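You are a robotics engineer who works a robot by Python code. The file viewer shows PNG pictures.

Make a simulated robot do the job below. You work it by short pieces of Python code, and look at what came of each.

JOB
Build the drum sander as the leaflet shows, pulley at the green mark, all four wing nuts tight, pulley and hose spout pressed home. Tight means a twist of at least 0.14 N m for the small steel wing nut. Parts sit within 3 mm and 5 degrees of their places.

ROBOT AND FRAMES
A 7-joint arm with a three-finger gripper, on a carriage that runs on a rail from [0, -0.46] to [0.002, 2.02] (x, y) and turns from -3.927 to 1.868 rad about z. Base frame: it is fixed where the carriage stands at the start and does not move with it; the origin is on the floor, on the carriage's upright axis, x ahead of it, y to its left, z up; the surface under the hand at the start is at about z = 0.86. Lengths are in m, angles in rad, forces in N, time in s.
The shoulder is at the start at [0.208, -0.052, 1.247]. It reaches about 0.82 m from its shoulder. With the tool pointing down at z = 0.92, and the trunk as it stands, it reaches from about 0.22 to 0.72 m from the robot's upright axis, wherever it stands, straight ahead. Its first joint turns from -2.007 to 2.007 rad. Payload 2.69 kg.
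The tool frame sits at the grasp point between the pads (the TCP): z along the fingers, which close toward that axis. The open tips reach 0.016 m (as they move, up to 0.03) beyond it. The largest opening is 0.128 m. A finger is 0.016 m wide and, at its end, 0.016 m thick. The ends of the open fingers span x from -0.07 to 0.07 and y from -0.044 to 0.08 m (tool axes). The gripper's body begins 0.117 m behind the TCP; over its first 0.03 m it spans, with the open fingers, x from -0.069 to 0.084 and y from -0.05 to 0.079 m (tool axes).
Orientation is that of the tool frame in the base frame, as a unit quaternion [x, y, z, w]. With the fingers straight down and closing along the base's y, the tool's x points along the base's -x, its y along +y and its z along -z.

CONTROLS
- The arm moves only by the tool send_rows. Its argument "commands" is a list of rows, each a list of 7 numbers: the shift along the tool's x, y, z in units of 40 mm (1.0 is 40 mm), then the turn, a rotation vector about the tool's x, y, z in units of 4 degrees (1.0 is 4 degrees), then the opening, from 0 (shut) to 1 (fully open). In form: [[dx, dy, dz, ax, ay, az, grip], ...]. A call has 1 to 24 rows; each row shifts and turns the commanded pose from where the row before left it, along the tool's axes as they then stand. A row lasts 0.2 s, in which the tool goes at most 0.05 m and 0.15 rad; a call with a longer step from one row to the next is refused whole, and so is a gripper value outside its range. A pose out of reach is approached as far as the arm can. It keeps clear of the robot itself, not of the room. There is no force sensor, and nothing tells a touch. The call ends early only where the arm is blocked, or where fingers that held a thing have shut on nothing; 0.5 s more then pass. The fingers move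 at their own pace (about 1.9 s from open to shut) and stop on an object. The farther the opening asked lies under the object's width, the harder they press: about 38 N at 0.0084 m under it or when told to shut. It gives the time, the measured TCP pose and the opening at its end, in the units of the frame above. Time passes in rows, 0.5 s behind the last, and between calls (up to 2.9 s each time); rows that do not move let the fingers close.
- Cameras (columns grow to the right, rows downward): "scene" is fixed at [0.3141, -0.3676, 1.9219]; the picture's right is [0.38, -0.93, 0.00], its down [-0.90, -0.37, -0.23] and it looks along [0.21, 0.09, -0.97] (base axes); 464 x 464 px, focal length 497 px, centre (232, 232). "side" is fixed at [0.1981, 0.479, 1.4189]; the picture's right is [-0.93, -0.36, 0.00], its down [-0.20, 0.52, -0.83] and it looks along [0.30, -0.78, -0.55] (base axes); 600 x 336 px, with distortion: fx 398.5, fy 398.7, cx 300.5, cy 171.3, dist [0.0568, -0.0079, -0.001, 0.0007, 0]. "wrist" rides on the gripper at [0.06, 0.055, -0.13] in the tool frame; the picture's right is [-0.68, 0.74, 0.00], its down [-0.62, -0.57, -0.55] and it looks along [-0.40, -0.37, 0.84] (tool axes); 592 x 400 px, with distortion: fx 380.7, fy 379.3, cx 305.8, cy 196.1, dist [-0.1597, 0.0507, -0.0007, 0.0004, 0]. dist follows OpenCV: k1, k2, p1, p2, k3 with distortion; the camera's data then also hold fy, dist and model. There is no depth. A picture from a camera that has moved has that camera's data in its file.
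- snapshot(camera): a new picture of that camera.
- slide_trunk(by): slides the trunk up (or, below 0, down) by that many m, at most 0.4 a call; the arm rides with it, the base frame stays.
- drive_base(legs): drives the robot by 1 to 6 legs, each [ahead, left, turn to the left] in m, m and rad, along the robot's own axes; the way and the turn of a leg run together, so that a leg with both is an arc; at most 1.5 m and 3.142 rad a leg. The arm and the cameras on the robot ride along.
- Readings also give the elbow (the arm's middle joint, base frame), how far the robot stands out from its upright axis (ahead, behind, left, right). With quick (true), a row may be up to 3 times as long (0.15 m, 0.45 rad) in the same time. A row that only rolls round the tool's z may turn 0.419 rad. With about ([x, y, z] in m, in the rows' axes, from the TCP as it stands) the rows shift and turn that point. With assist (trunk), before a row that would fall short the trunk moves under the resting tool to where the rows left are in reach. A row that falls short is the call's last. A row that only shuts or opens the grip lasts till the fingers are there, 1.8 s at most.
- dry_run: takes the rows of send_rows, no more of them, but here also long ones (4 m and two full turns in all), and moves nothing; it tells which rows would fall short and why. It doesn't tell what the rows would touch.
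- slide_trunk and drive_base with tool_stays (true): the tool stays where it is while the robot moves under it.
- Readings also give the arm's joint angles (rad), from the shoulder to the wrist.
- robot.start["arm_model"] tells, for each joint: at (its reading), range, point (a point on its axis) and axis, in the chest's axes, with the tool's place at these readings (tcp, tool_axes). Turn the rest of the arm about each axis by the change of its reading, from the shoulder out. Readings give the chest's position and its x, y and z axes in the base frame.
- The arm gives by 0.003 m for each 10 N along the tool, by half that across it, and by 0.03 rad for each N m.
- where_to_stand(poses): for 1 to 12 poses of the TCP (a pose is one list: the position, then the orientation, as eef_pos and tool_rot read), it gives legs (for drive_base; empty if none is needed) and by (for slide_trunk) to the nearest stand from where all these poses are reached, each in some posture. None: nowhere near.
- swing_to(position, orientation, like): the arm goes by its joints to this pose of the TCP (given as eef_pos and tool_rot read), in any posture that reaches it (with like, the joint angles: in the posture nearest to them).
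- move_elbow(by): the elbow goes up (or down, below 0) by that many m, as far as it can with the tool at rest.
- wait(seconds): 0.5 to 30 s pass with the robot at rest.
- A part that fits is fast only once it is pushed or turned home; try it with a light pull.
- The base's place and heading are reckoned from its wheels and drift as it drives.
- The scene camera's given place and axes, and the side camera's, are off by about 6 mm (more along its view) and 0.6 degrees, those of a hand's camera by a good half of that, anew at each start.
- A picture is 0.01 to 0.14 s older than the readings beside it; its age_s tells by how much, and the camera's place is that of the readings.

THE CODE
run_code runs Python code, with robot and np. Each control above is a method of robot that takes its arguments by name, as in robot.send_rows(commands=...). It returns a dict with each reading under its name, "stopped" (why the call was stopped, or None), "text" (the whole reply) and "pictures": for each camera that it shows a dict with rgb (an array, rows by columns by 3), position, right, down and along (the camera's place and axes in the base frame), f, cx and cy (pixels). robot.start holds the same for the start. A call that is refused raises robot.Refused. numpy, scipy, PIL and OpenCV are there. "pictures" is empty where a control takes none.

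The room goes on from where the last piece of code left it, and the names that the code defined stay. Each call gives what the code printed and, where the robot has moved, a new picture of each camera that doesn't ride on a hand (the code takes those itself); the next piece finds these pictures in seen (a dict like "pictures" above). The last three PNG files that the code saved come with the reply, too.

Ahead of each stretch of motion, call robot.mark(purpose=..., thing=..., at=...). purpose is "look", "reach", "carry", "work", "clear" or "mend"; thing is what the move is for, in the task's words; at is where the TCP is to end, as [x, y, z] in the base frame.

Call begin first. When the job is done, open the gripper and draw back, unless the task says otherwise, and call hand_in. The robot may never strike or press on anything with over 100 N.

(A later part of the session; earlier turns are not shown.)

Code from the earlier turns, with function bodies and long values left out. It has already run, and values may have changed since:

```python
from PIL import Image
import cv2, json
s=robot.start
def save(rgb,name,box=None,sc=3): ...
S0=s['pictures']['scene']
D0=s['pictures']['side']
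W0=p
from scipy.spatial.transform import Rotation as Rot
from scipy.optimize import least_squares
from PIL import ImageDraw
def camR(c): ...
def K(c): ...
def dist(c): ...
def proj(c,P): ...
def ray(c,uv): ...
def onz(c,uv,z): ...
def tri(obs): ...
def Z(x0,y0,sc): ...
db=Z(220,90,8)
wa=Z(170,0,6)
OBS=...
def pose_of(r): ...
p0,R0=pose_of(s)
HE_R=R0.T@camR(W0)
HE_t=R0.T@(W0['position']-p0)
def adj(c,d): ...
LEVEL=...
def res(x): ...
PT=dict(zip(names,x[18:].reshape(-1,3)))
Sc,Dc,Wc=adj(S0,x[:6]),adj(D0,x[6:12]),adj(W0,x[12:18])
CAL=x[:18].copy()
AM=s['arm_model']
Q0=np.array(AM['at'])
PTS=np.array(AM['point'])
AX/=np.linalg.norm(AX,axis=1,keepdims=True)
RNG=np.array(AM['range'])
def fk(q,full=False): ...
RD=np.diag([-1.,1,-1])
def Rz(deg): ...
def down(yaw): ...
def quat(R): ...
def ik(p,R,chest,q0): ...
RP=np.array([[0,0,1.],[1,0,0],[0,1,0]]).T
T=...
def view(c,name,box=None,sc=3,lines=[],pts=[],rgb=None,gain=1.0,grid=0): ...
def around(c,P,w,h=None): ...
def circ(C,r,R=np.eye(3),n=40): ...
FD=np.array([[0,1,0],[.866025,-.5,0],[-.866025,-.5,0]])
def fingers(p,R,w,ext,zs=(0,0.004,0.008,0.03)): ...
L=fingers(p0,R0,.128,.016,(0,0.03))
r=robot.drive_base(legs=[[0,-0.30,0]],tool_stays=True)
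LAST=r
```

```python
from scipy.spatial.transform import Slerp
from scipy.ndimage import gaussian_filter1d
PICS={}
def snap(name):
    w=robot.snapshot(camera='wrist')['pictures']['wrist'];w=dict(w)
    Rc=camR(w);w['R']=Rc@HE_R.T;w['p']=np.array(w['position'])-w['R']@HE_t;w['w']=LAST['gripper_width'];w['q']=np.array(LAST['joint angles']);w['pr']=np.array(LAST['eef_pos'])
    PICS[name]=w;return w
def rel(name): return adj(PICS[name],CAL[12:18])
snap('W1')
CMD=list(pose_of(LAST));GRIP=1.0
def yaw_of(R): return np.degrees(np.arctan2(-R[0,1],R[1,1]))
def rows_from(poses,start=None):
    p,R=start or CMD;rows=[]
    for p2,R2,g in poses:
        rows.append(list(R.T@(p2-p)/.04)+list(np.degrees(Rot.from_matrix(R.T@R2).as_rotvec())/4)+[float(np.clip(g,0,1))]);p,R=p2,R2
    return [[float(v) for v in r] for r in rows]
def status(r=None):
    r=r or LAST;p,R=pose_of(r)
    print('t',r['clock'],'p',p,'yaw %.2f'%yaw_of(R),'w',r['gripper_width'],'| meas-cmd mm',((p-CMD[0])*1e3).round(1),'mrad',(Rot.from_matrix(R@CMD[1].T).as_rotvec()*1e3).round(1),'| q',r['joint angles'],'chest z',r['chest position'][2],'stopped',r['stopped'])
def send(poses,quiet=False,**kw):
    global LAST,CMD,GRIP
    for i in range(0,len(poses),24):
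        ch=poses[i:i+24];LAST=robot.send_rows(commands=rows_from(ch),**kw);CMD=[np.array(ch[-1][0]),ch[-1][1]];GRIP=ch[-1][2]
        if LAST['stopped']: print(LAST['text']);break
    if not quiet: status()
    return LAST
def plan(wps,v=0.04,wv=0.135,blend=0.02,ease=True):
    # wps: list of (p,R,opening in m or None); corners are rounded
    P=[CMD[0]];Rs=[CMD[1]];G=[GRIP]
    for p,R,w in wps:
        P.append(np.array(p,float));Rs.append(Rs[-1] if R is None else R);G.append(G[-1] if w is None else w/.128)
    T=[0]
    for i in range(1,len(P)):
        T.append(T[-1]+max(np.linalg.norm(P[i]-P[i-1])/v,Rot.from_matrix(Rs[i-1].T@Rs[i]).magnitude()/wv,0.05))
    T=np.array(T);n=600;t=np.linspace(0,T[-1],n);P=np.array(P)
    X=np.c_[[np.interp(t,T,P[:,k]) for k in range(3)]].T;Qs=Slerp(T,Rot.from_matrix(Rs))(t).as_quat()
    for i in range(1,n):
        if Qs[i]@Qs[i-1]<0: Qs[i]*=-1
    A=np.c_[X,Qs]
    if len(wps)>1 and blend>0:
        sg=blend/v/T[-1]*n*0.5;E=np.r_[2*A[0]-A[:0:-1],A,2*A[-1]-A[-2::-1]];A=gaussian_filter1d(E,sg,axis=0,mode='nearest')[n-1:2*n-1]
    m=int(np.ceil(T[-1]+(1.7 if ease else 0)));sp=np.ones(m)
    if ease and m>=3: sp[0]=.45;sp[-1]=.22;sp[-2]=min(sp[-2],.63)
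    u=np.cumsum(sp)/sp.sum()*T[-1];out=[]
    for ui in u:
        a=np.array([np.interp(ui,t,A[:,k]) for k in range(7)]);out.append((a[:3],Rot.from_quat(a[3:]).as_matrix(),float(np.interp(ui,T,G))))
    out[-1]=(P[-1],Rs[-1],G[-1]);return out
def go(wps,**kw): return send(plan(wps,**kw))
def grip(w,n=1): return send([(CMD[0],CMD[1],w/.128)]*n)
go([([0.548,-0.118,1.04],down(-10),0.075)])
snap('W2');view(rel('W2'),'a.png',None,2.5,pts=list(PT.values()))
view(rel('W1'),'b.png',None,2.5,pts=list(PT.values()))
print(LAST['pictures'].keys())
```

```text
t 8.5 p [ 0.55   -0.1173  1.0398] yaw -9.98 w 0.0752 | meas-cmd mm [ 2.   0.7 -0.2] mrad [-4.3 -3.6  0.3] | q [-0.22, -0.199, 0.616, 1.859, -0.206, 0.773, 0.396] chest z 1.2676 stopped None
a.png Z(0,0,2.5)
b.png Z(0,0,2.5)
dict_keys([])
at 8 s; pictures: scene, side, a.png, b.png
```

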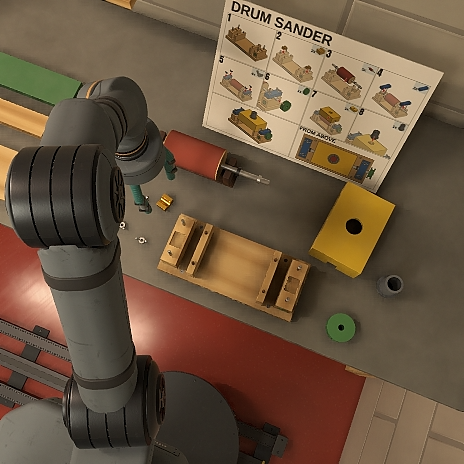

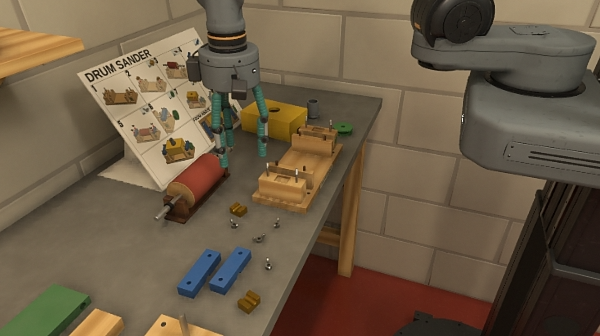

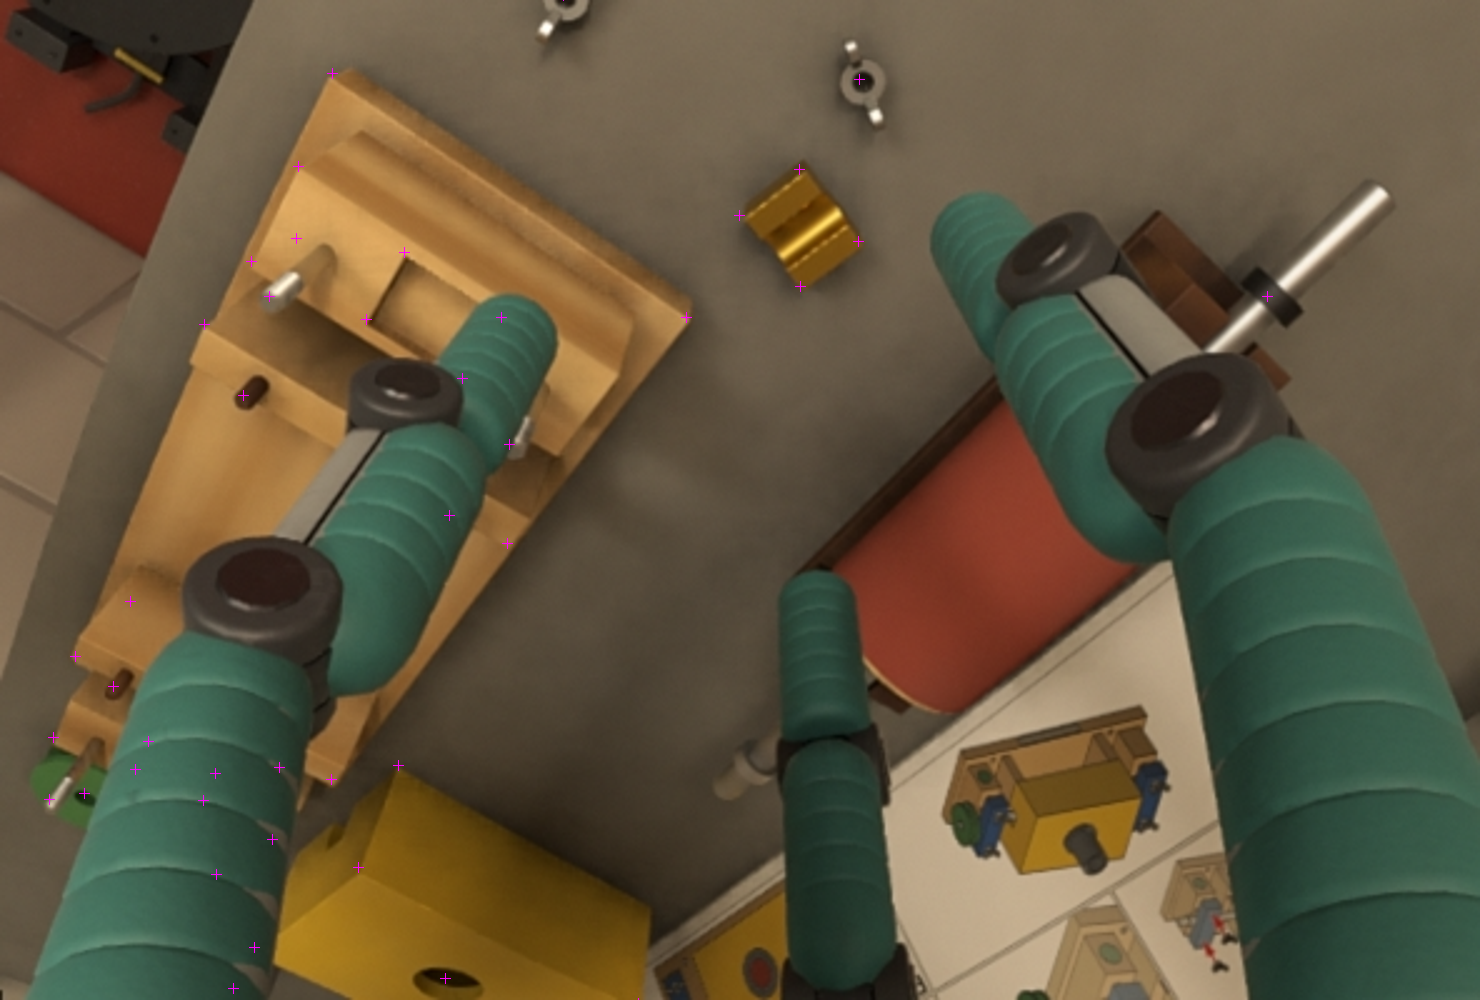

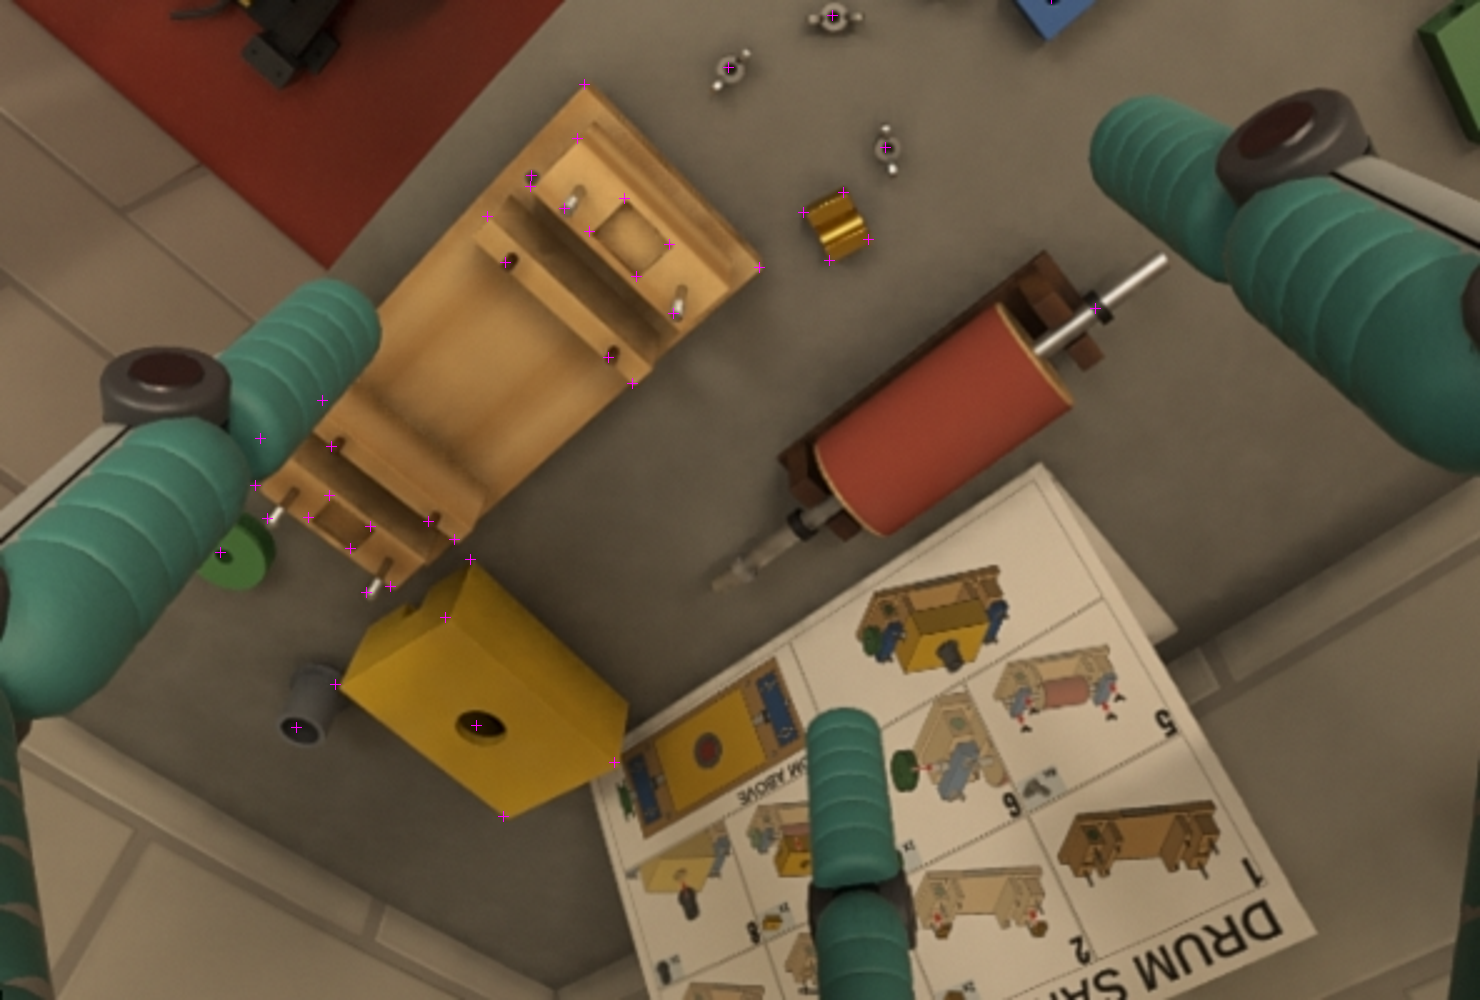

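```python
from scipy.ndimage import map_coordinates,gaussian_filter
def toolcam(c,d):
    o=dict(c);o['position']=HE_t;o['right'],o['down'],o['along']=HE_R.T;return adj(o,d)
def fsdf(X,w,ext,rad,rc,tap,k,dr=0):
    c=FD[k]*(w/2+.008+dr);h=ext-X[...,2];rr=np.hypot(X[...,0]-c[0],X[...,1]-c[1])-(rad+tap*h-rc);hh=rc-h
    return np.minimum(np.maximum(rr,hh),0)+np.hypot(np.maximum(rr,0),np.maximum(hh,0))-rc,h
def raysdf(c,uv,w,ext,rad,rc,tap,k,dr=0):
    d=ray(c,uv);o=c['position'];zz=np.linspace(ext-.05,ext+.005,220);t=(zz[None]-o[2])/d[:,2:3];X=o+d[:,None]*t[...,None]
    sd,h=fsdf(X,w,ext,rad,rc,tap,k,dr);i=sd.argmin(1);return sd[np.arange(len(d)),i],h[np.arange(len(d)),i]
def tealcont(c):
    a=c['rgb'].astype(np.float32);m=(a[...,1]-a[...,0])/(a[...,1]+a[...,0]+10)
    m=cv2.resize(m,None,fx=4,fy=4,interpolation=cv2.INTER_CUBIC)
    cs,_=cv2.findContours((m>0.08).astype(np.uint8),cv2.RETR_LIST,cv2.CHAIN_APPROX_NONE)
    return (np.concatenate([k[:,0] for k in cs if len(k)>200])[::4]+.5)/4
def fdata(nm,d,ext,tol=.003):
    c=PICS[nm];uv=tealcont(c);out=[]
    for k in range(3):
        sd,h=raysdf(toolcam(c,d),uv,c['w'],ext,.008,.004,0,k);out.append(uv[(abs(sd)<tol)&(h<.022)])
    return out
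xx=np.r_[CAL[12:18],.016,.026,.008,.004,0,0]
for it in range(3):
    FDATA={n:fdata(n,xx[:6],xx[6+i],.004 if it==0 else .0015) for i,n in enumerate(['W1','W2'])}
    def rf(x):
        r=[raysdf(toolcam(PICS[n],x[:6]),FDATA[n][k],PICS[n]['w'],x[6+i],x[8],x[9],x[10],k,x[11])[0]/.0005 for i,n in enumerate(['W1','W2']) for k in range(3)]
        return np.concatenate(r+[x[:6]/np.array([.0025,.0025,.004,.005,.005,.005]),[(x[6]-.016)/.0003]])
    r=least_squares(rf,xx,loss='soft_l1',x_scale=.001,diff_step=None);xx=r.x;print(xx,np.sqrt((r.fun**2).mean())*.5)
c=toolcam(PICS['W2'],xx[:6]);print(c['position'],camR(c))
im=view(c,None,(150,50,450,320),5,fingers(np.zeros(3),np.eye(3),c['w'],xx[7],(0.004,.03)));d=ImageDraw.Draw(im)
for k in range(3):
    for u in (FDATA['W2'][k]-[150,50])*5: d.point(tuple(u),fill=(255,0,0))
im.save('a.png')
view(rel('W2'),'b.png',(270,0,380,130),9)
D2=adj(seen['side'],CAL[6:12]);view(D2,'c.png',(180,0,300,180),6)
```

```text
[-0.0008 -0.0006  0.0067  0.0097  0.0007 -0.0035  0.016   0.0282  0.0073  0.004  -0.0102 -0.0004] 0.561603601906266
[-0.0012  0.0001  0.0056  0.0123  0.0028 -0.0028  0.016   0.0284  0.0073  0.0045  0.0004 -0.0001] 0.16629523445253042
[-0.0012  0.0001  0.0056  0.0121  0.0029 -0.0028  0.016   0.0284  0.0073  0.0045 -0.0004 -0.0001] 0.16589896383100955
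[ 0.0578  0.0514 -0.1231] [[-0.675  -0.6201 -0.3999]
 [ 0.7378 -0.5696 -0.3621]
 [-0.0032 -0.5394  0.842 ]]
b.png Z(270,0,9)
c.png Z(180,0,6)
at 8 s; pictures: a.png, b.png, c.png
```

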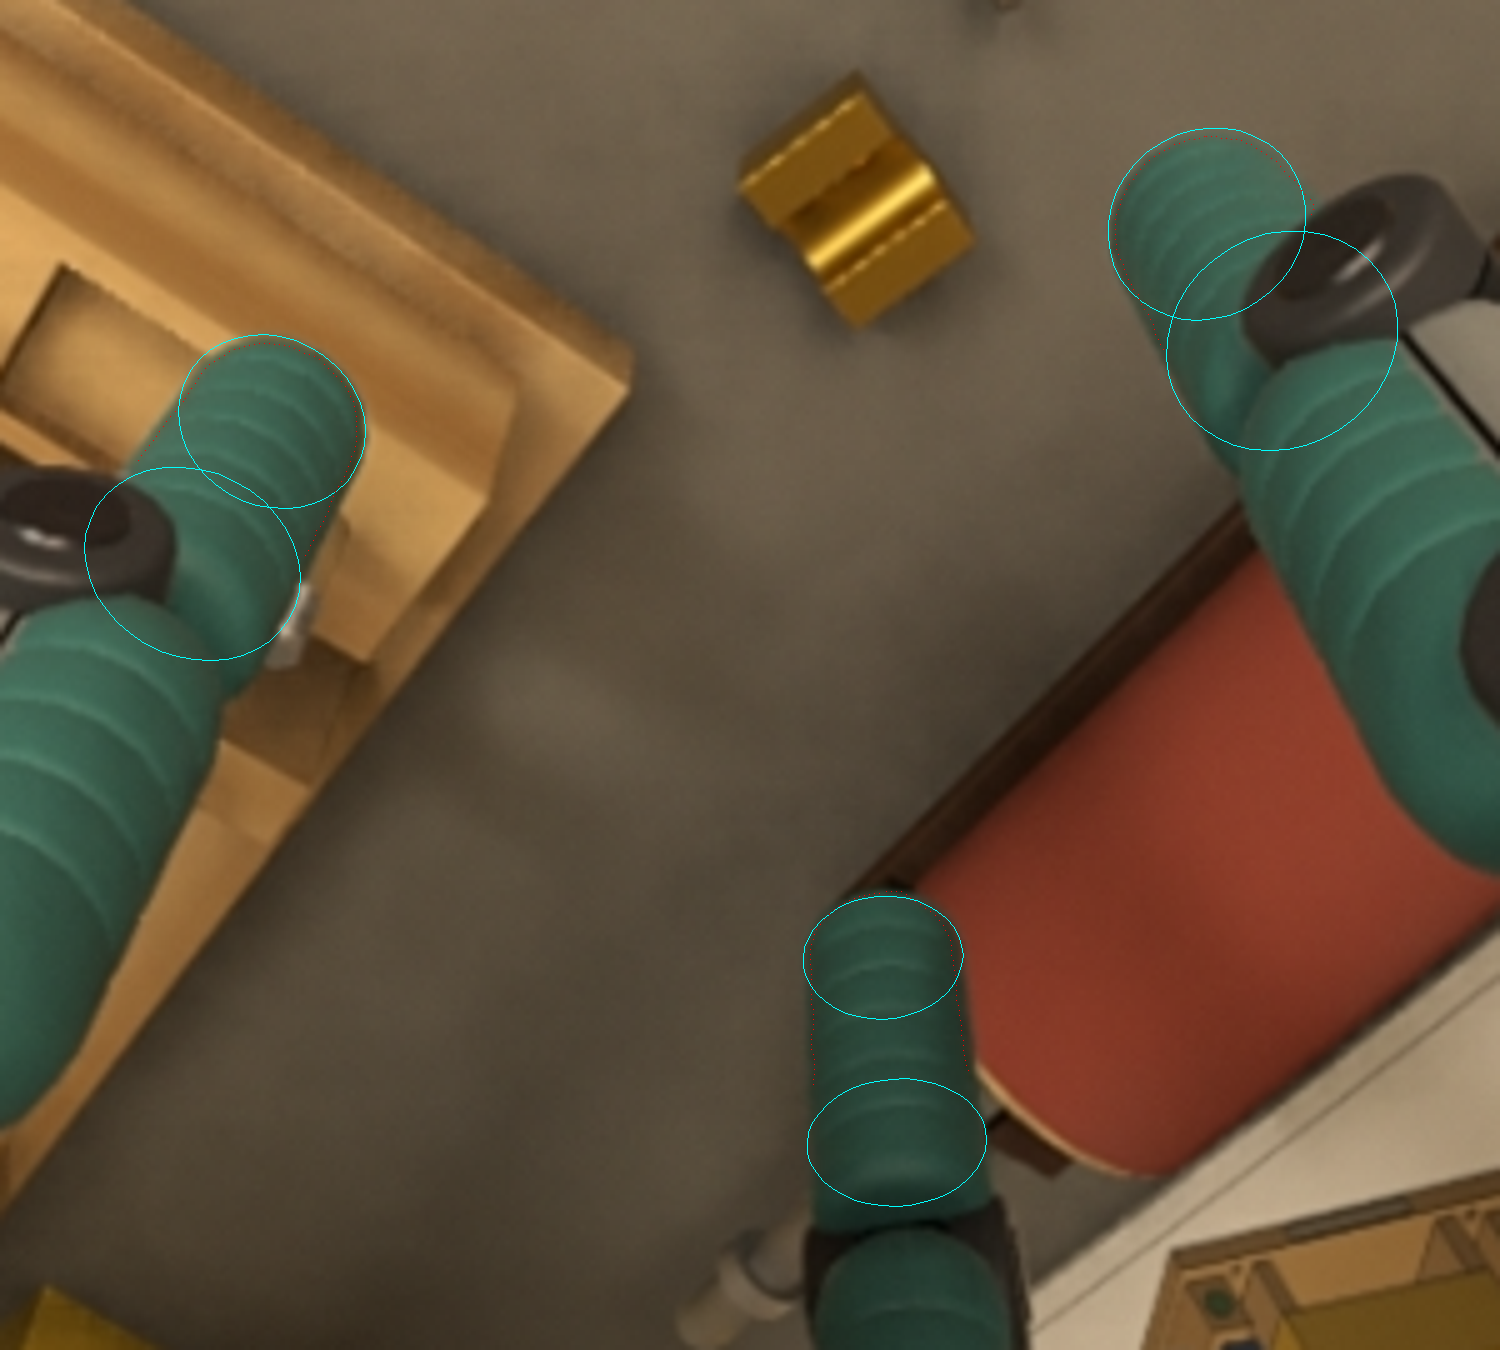

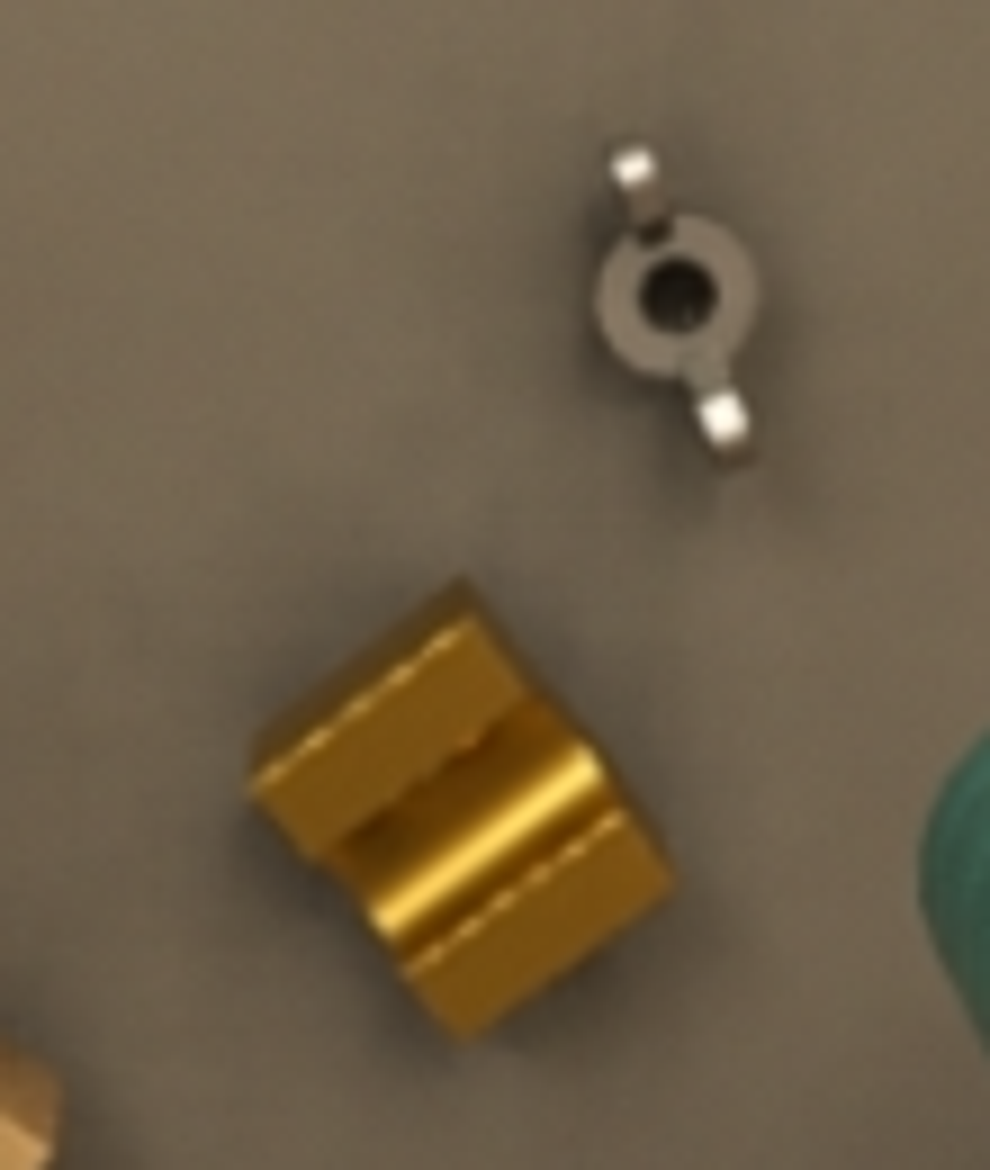

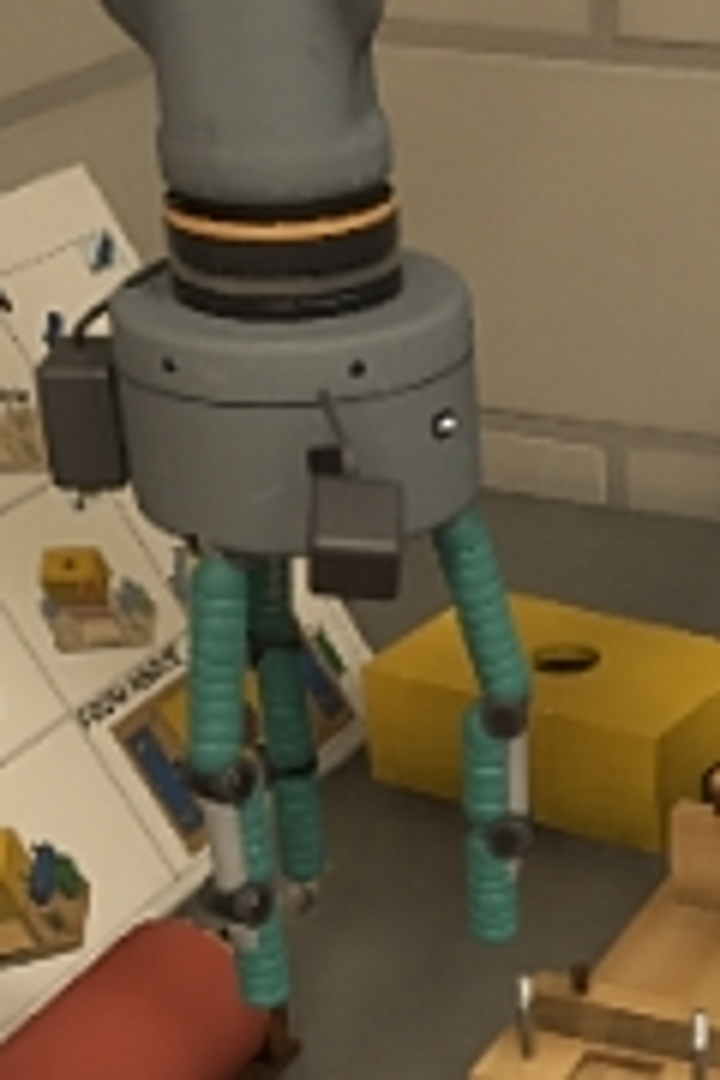

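```python
from scipy.sparse import lil_matrix
w0=dict(W0);w0['R']=camR(W0)@HE_R.T;w0['p']=W0['position']-w0['R']@HE_t;w0['w']=.1279;PICS['W0']=w0
def add(pic,z,**kw):
    for k,v in kw.items(): OBS.setdefault(k,{})[pic]=z(*v)
add('W2',Z(150,50,5),bLF=(630,390),tL_LF=(489,497),kL_LN=(62,262),sLF=(281,653),h1b=(48,1287))
add('W0',wa,tL_LF=(726,692));add('D',db,tL_LF=(308,714))
add('W2',Z(0,0,2.5),kL_RN=(370,322),bLN=(335,75),tL_LN=(304,168),sLN=(273,302),pLN=(245,399),h1=(360,869),sRN=(50,806),colL=(1272,297))
add('W2',Z(270,0,9),n1=(678,296),b1c=(247,793),b1d=(470,617),b1a=(678,882),b1b=(465,1043))
LEVEL[3].append('tL_LF');LEVEL.append(['b1a','b1b','b1c','b1d'])
def ext_of(w,e=None):
    e=EXT if e is None else e
    return e[0]-e[1]+np.sqrt(e[1]**2-(w/2+.008-e[2])**2)
EXT=np.array([.03,.065,.0315]);FS=np.array([.0073,.0045]);DP={};TABLE=['h1b']
def wcam(n,he=None,dp=None):
    c=PICS[n];he=CAL[12:18] if he is None else he;dp=DP.get(n,np.zeros(6)) if dp is None else dp
    R=Rot.from_rotvec(dp[3:]).as_matrix()@c['R'];p=c['p']+dp[:3];o=dict(c);o['position']=p+R@HE_t;o['right'],o['down'],o['along']=(R@HE_R).T;o['p']=p;o['R']=R
    return adj(o,he)
def cam(n): return adj(S0,CAL[:6]) if n=='S' else adj(D0,CAL[6:12]) if n=='D' else wcam(n)
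def BA(show=()):
    global CAL,EXT,FS
    names=[k for k in OBS if len(OBS[k])>=2];pics=sorted({c for k in names for c in OBS[k]}-{'S','D'})
    P0=np.array([PT[k] if k in PT else tri([(cam(c),uv) for c,uv in OBS[k].items()])[0] for k in names]);o=23+6*len(pics)
    IDX={cn:[i for i,k in enumerate(names) if cn in OBS[k]] for cn in pics+['S','D']};UV={cn:np.array([OBS[names[i]][cn] for i in IDX[cn]]) for cn in IDX}
    cache={}
    def fres(x):
        key=x[12:23].tobytes()
        if key not in cache:
            cache[key]=np.concatenate([raysdf(toolcam(PICS[n],x[12:18]),FDATA[n][k][::6],PICS[n]['w'],ext_of(PICS[n]['w'],x[18:21]),x[21],x[22],0,k)[0]/.0005 for n in FDATA for k in range(3)])
        return cache[key]
    def gc(cn,x):
        if cn=='S': a=x[:6]
        elif cn=='D': a=x[6:12]
        else: j=23+6*pics.index(cn);a=np.r_[x[12:18],x[j:j+6]]
        key=(cn,a.tobytes())
        if key not in cache: cache[key]=adj(S0,a) if cn=='S' else adj(D0,a) if cn=='D' else wcam(cn,a[:6],a[6:])
        return cache[key]
    def res(x):
        P=x[o:].reshape(-1,3);r=[((proj(gc(cn,x),P[IDX[cn]])-UV[cn])/0.4).ravel() for cn in IDX]
        sg=np.array([.004,.004,.008,.007,.007,.007]);r+=[x[:6]/sg,x[6:12]/sg,x[12:18]/(sg*.6),(x[18:21]-[.03,.065,.0315])/[.0004,.02,.01],[(ext_of(.128,x[18:21])-.016)/.0004],fres(x)]
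        for i,n in enumerate(pics): r.append(x[23+6*i:29+6*i]/np.array([.0003,.002 if n=='W0' else .0003,.0003,.0015,.0015,.0015]))
        for L in LEVEL:
            z=np.array([P[names.index(k),2] for k in L if k in names]);r.append((z-z.mean())/0.0003)
        r.append([(P[names.index(k),2]-0.86)/0.003 for k in TABLE[:1]])
        return np.concatenate(r)
    x0=np.r_[CAL,EXT,FS,np.concatenate([DP.get(n,np.zeros(6)) for n in pics]),P0.ravel()]
    r=least_squares(res,x0,loss='soft_l1',f_scale=1.5,x_scale=.001,max_nfev=25);x=r.x
    CAL=x[:18].copy();EXT=x[18:21].copy();FS=x[21:23].copy();PT.update(zip(names,x[o:].reshape(-1,3)))
    for i,n in enumerate(pics): DP[n]=x[23+6*i:29+6*i].copy()
    sd=np.sqrt(np.diag(np.linalg.inv(r.jac.T@r.jac)))
    print(CAL.reshape(3,6),'sd',sd[12:18],EXT,FS,'rms',np.sqrt((r.fun**2).mean()))
    for n in pics: print(n,(DP[n]*1e3).round(2))
    for cn in IDX:
        e=proj(cam(cn),[PT[names[i]] for i in IDX[cn]])-UV[cn]
        for i,ee in zip(IDX[cn],e):
            if np.linalg.norm(ee)>1.1: print(' bad',cn,names[i],ee.round(1))
    for k in names:
        if k.startswith(tuple(show)): print(k,PT[k])
BA(('b1','k','s','n','h1b'))
print(onz(cam('W2'),[Z(270,0,9)(463,573),Z(270,0,9)(252,745)],.86))
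```

```text
[[ 0.0053 -0.0004  0.0055  0.0117  0.009   0.0048]
 [ 0.0013 -0.0028  0.0054  0.0047  0.0036  0.0052]
 [-0.0013 -0.0031  0.0073 -0.0003  0.0034 -0.0026]] sd [0.0004 0.0007 0.0008 0.0021 0.0023 0.0014] [0.03   0.0699 0.03  ] [0.0073 0.0016] rms 0.5246473394264476
W0 [ 0.26  0.15  0.09 -0.96 -1.03  0.35]
W2 [-0.27  0.03 -0.07  0.36 -0.36 -0.07]
 bad D tL_LN [-1.2  0.1]
sLF [ 0.5251 -0.1911  0.9549]
sLN [ 0.4568 -0.1907  0.9549]
sRF [ 0.5244 -0.4416  0.9549]
sRN [ 0.4562 -0.4408  0.955 ]
scLN [ 0.4389 -0.2191  0.8746]
scRN [ 0.4386 -0.4142  0.8745]
kL_LF [ 0.5064 -0.1793  0.92  ]
kL_LN [ 0.4752 -0.1789  0.9201]
kL_RN [ 0.4755 -0.2028  0.92  ]
kL_RF [ 0.5066 -0.2027  0.9199]
kR_LF [ 0.5053 -0.4305  0.92  ]
kR_LN [ 0.4757 -0.4303  0.92  ]
kR_RN [ 0.4758 -0.4537  0.9199]
kR_RF [ 0.5065 -0.4532  0.92  ]
h1b [ 0.5802 -0.4544  0.8582]
spt [ 0.5725 -0.6358  0.91  ]
n1 [ 0.554  -0.076   0.8636]
n2 [ 0.4862 -0.0545  0.8638]
n3 [ 0.4704 -0.1089  0.8637]
n4 [0.4389 0.0038 0.8637]
b1a [ 0.5845 -0.1133  0.8719]
b1b [ 0.5794 -0.1364  0.872 ]
b1c [ 0.5501 -0.1297  0.872 ]
b1d [ 0.5557 -0.1065  0.872 ]
[[ 0.5551 -0.1058  0.86  ]
 [ 0.55   -0.1293  0.86  ]]
at 8 s; pictures: none, as the robot has not moved
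```

```python
Rg=down(-13.1);g=np.array([.5674,-.1215,0])-Rg[:,1]*.0046
go([([g[0],g[1],0.925],Rg,0.044)])
snap('W3');c=cam('W3');view(c,'a.png',None,2.5,pts=list(PT.values()))
view(c,'b.png',(240,90,400,230),8,pts=[PT[k] for k in ['b1a','b1b','b1c','b1d']])
```

```text
t 9.9 p [ 0.5671 -0.1244  0.9247] yaw -12.97 w 0.0446 | meas-cmd mm [ 0.7  1.6 -0.3] mrad [-2.4 -3.7  2.2] | q [-0.216, -0.168, 0.953, 1.777, -0.127, 0.471, 0.496] chest z 1.2676 stopped None
a.png Z(0,0,2.5)
b.png Z(240,90,8)
at 10 s; pictures: scene, side, a.png, b.png
```

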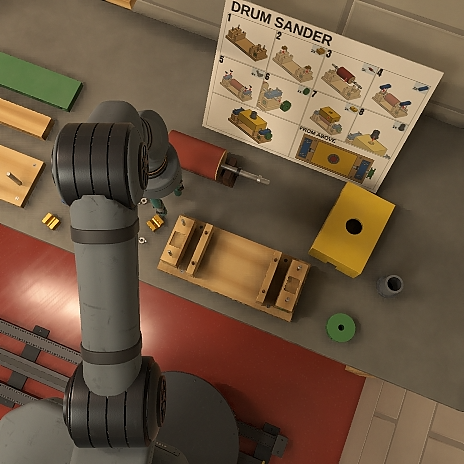

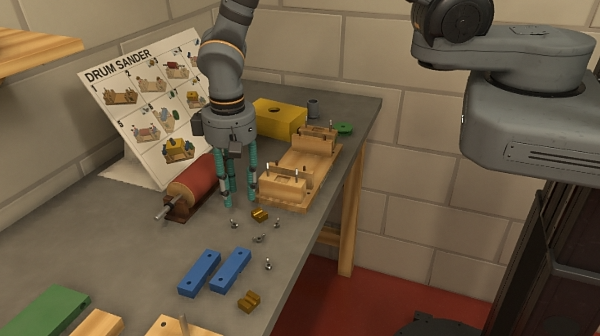

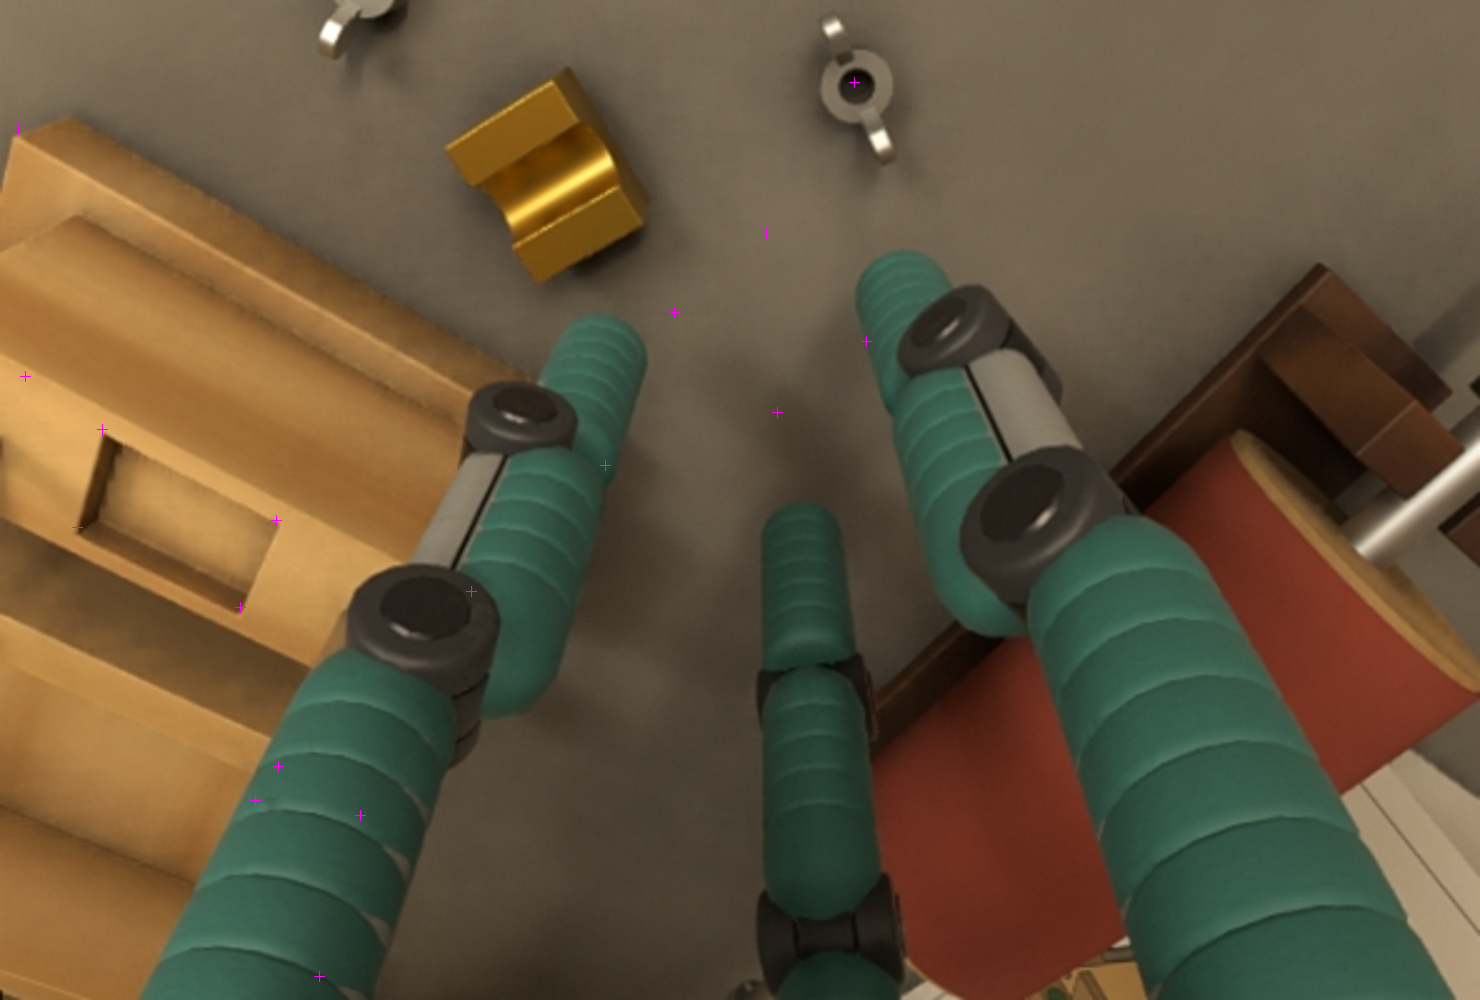

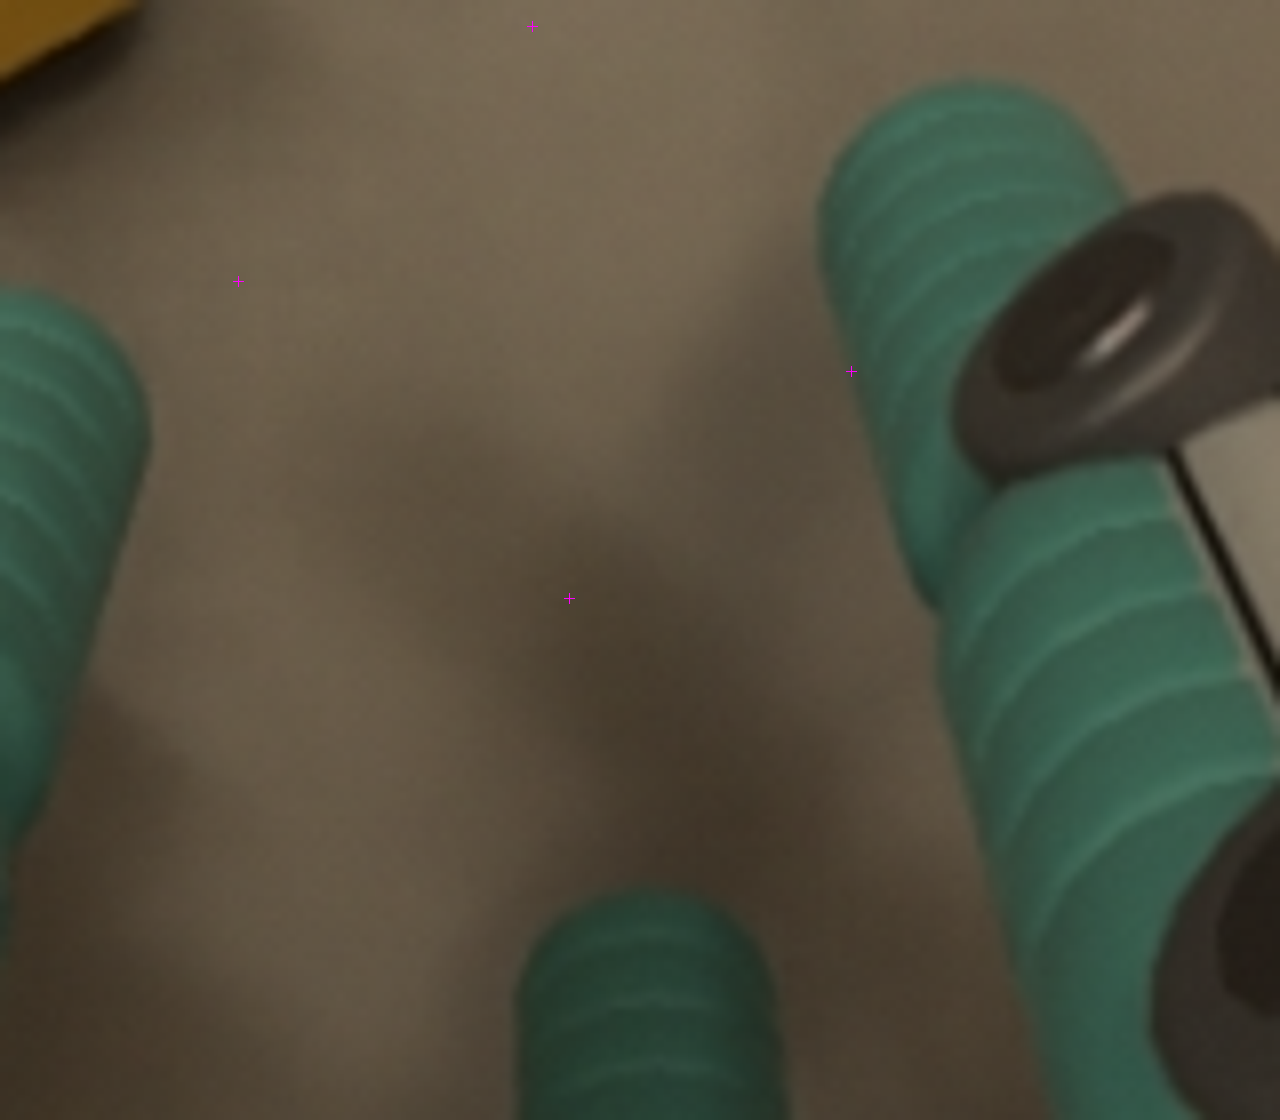

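```python
view(c,'a.png',(160,10,280,130),9);view(c,'b.png',(0,140,140,280),8);view(c,'c.png',(300,0,380,80),12)
```

```text
a.png Z(160,10,9)
b.png Z(0,140,8)
c.png Z(300,0,12)
at 10 s; pictures: a.png, b.png, c.png
```

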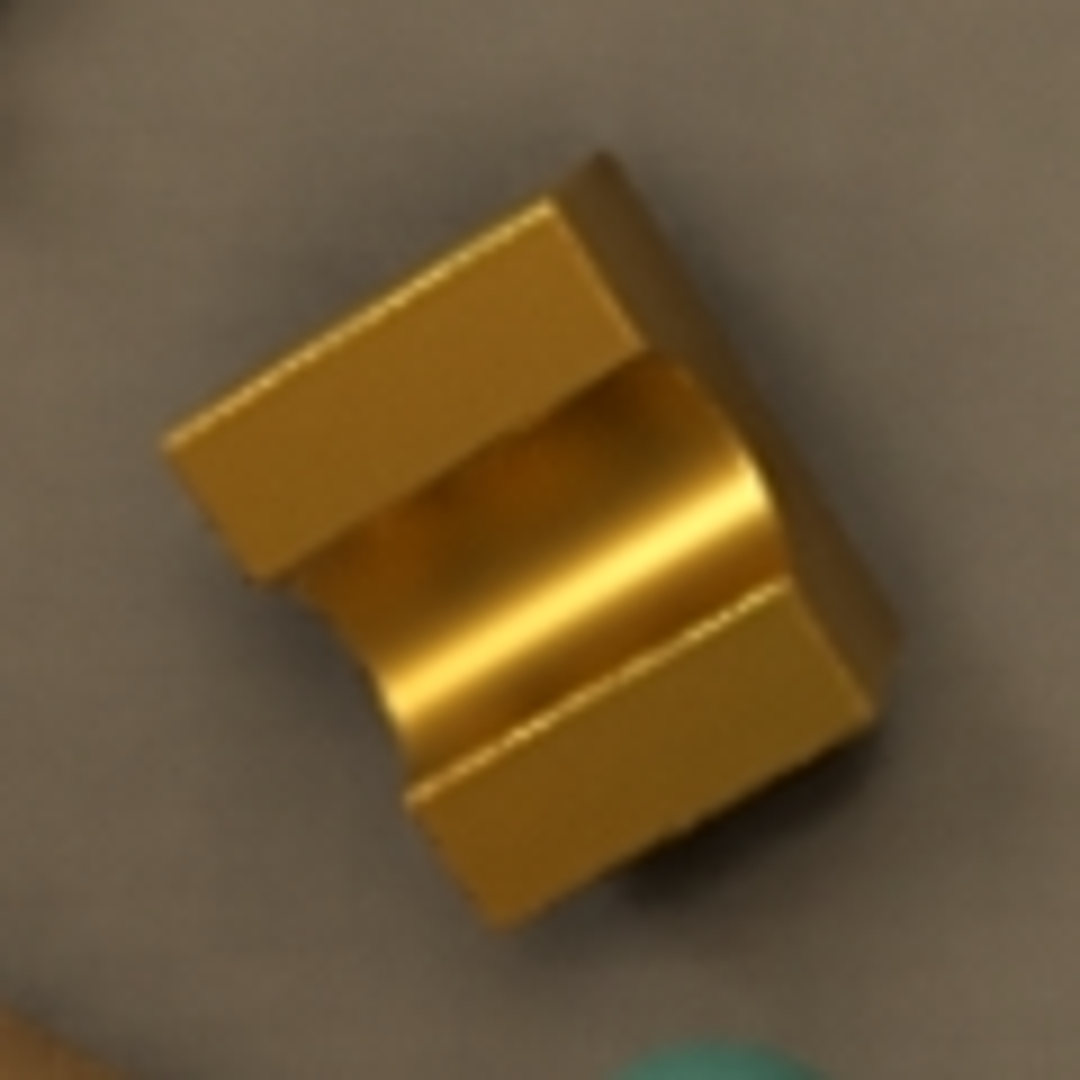

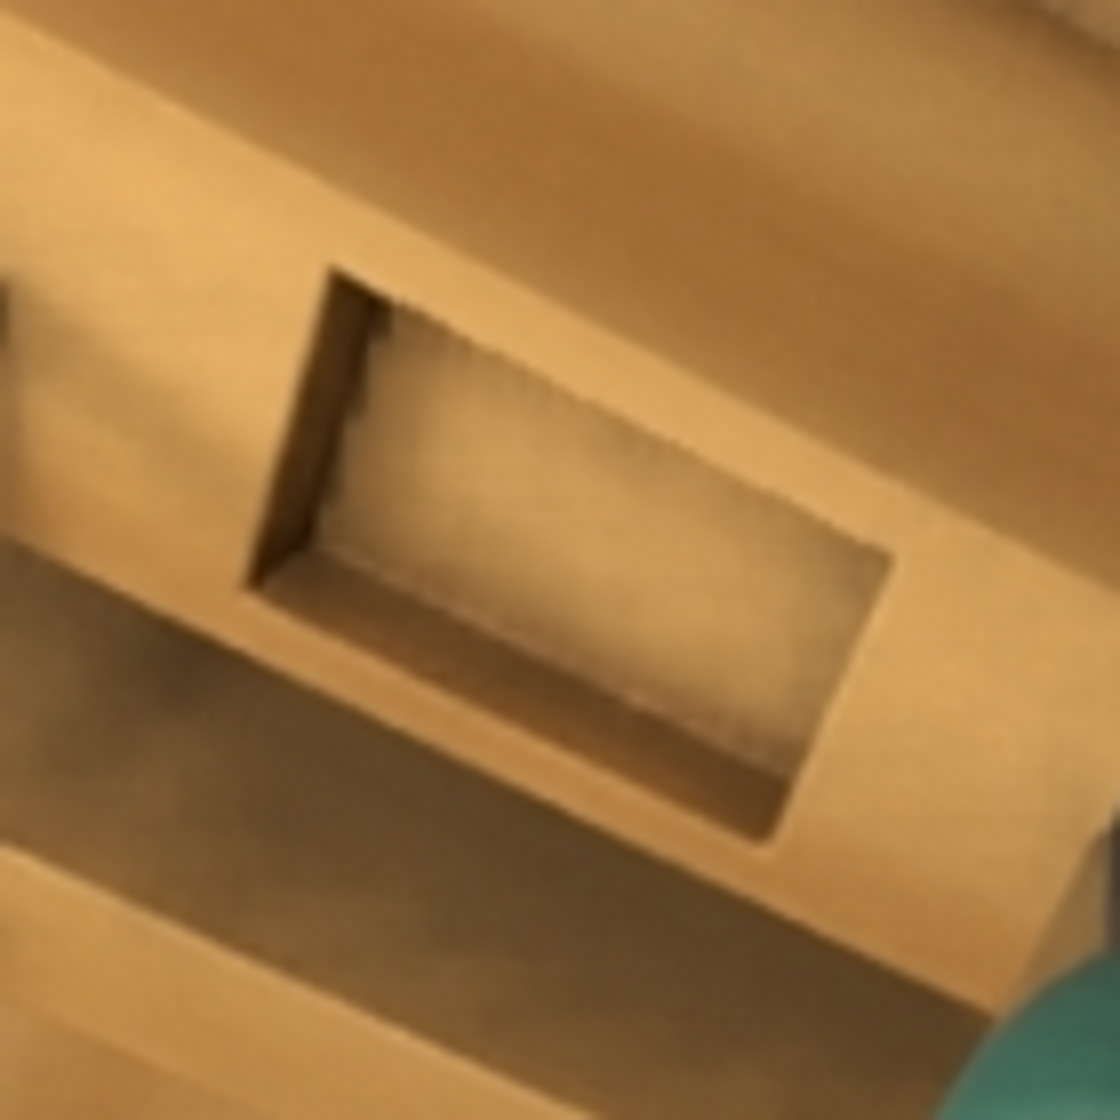

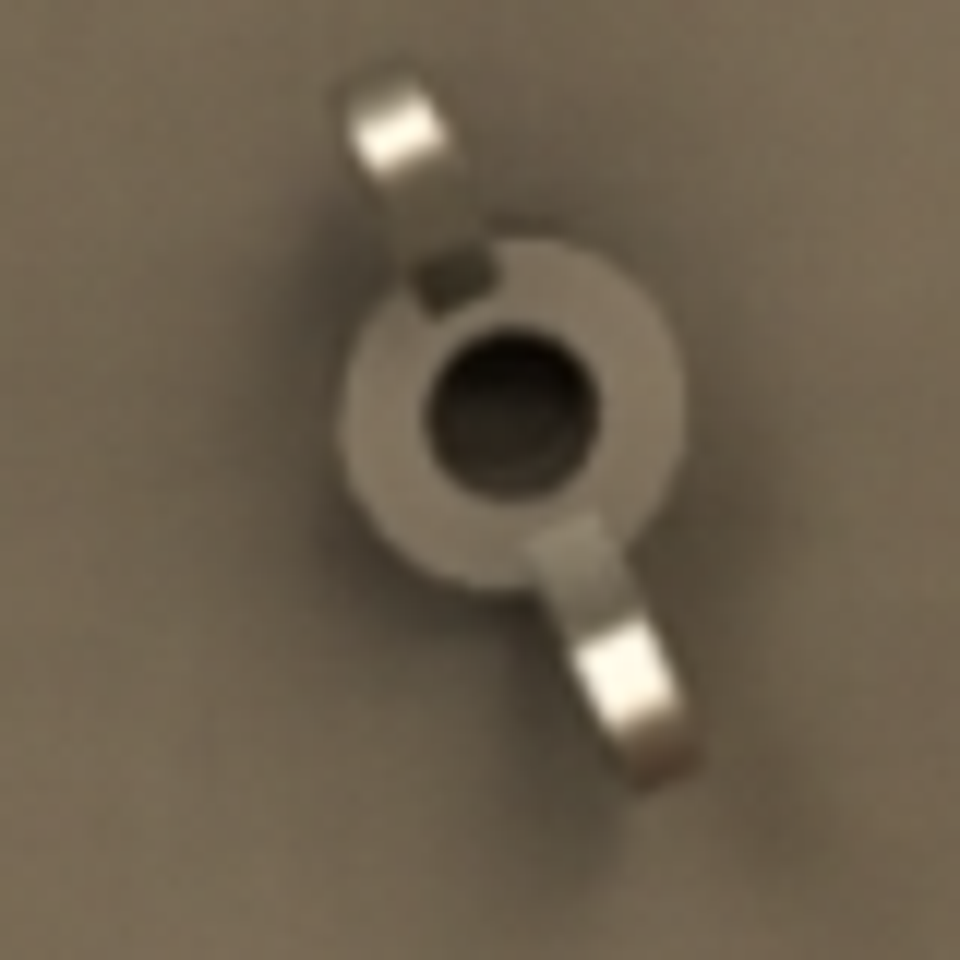

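```python
add('W3',Z(0,140,8),kL_LN=(330,264),kL_LF=(897,555),kL_RF=(769,847),kL_RN=(242,587))
add('W3',Z(300,0,12),n1=(512,415));add('W3',Z(0,0,2.5),bLN=(18,135))
FDATA['W3']=fdata('W3',CAL[12:18],.03,.002)
BA(('k','sL','sR','n','h1b','b1'))
c=cam('W3');z=Z(160,10,9)
def vert(c,P,uv):
    r=least_squares(lambda h:proj(c,[P[0],P[1],h[0]])[0]-uv,[P[2]]);return r.x[0],r.fun
zt=PT['b1a'][2]
B=onz(c,[z(160,445),z(552,196),z(879,714),z(500,935)],zt);print(B,B.mean(0),np.linalg.norm(B-np.roll(B,1,0),axis=1))
E=np.roll(B,-1,0)-B;print(np.degrees(np.arctan2(E[:,1],E[:,0])))
print(vert(c,B[1],z(606,148)),vert(c,B[2],z(906,632)),vert(c,PT['kL_RN'],Z(0,140,8)(312,543)),vert(c,PT['bLN'],np.array([78,118])/2.5))
G=onz(c,[z(645,350),z(787,578)],zt);print(np.linalg.norm(G[0]-G[1]))
z=Z(300,0,12);N=onz(c,[z(338,420),z(688,410),z(425,418),z(600,412),z(525,548),z(597,515)],PT['n1'][2]);print(np.linalg.norm(N[::2]-N[1::2],axis=1))
N=onz(c,[z(372,68),z(672,785)],PT['n1'][2]+.004);print(N,np.linalg.norm(N[0]-N[1]))
```

```text
Traceback (most recent call last):
  File "code15", line 5, in <module>
    BA(('k','sL','sR','n','h1b','b1'))
    ~~^^^^^^^^^^^^^^^^^^^^^^^^^^^^^^^^
  File "code12", line 50, in BA
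    sd=np.sqrt(np.diag(np.linalg.inv(r.jac.T@r.jac)))
                       ~~~~~~~~~~~~~^^^^^^^^^^^^^^^
numpy.linalg.LinAlgError: Singular matrix
at 10 s; pictures: none, as the robot has not moved
```

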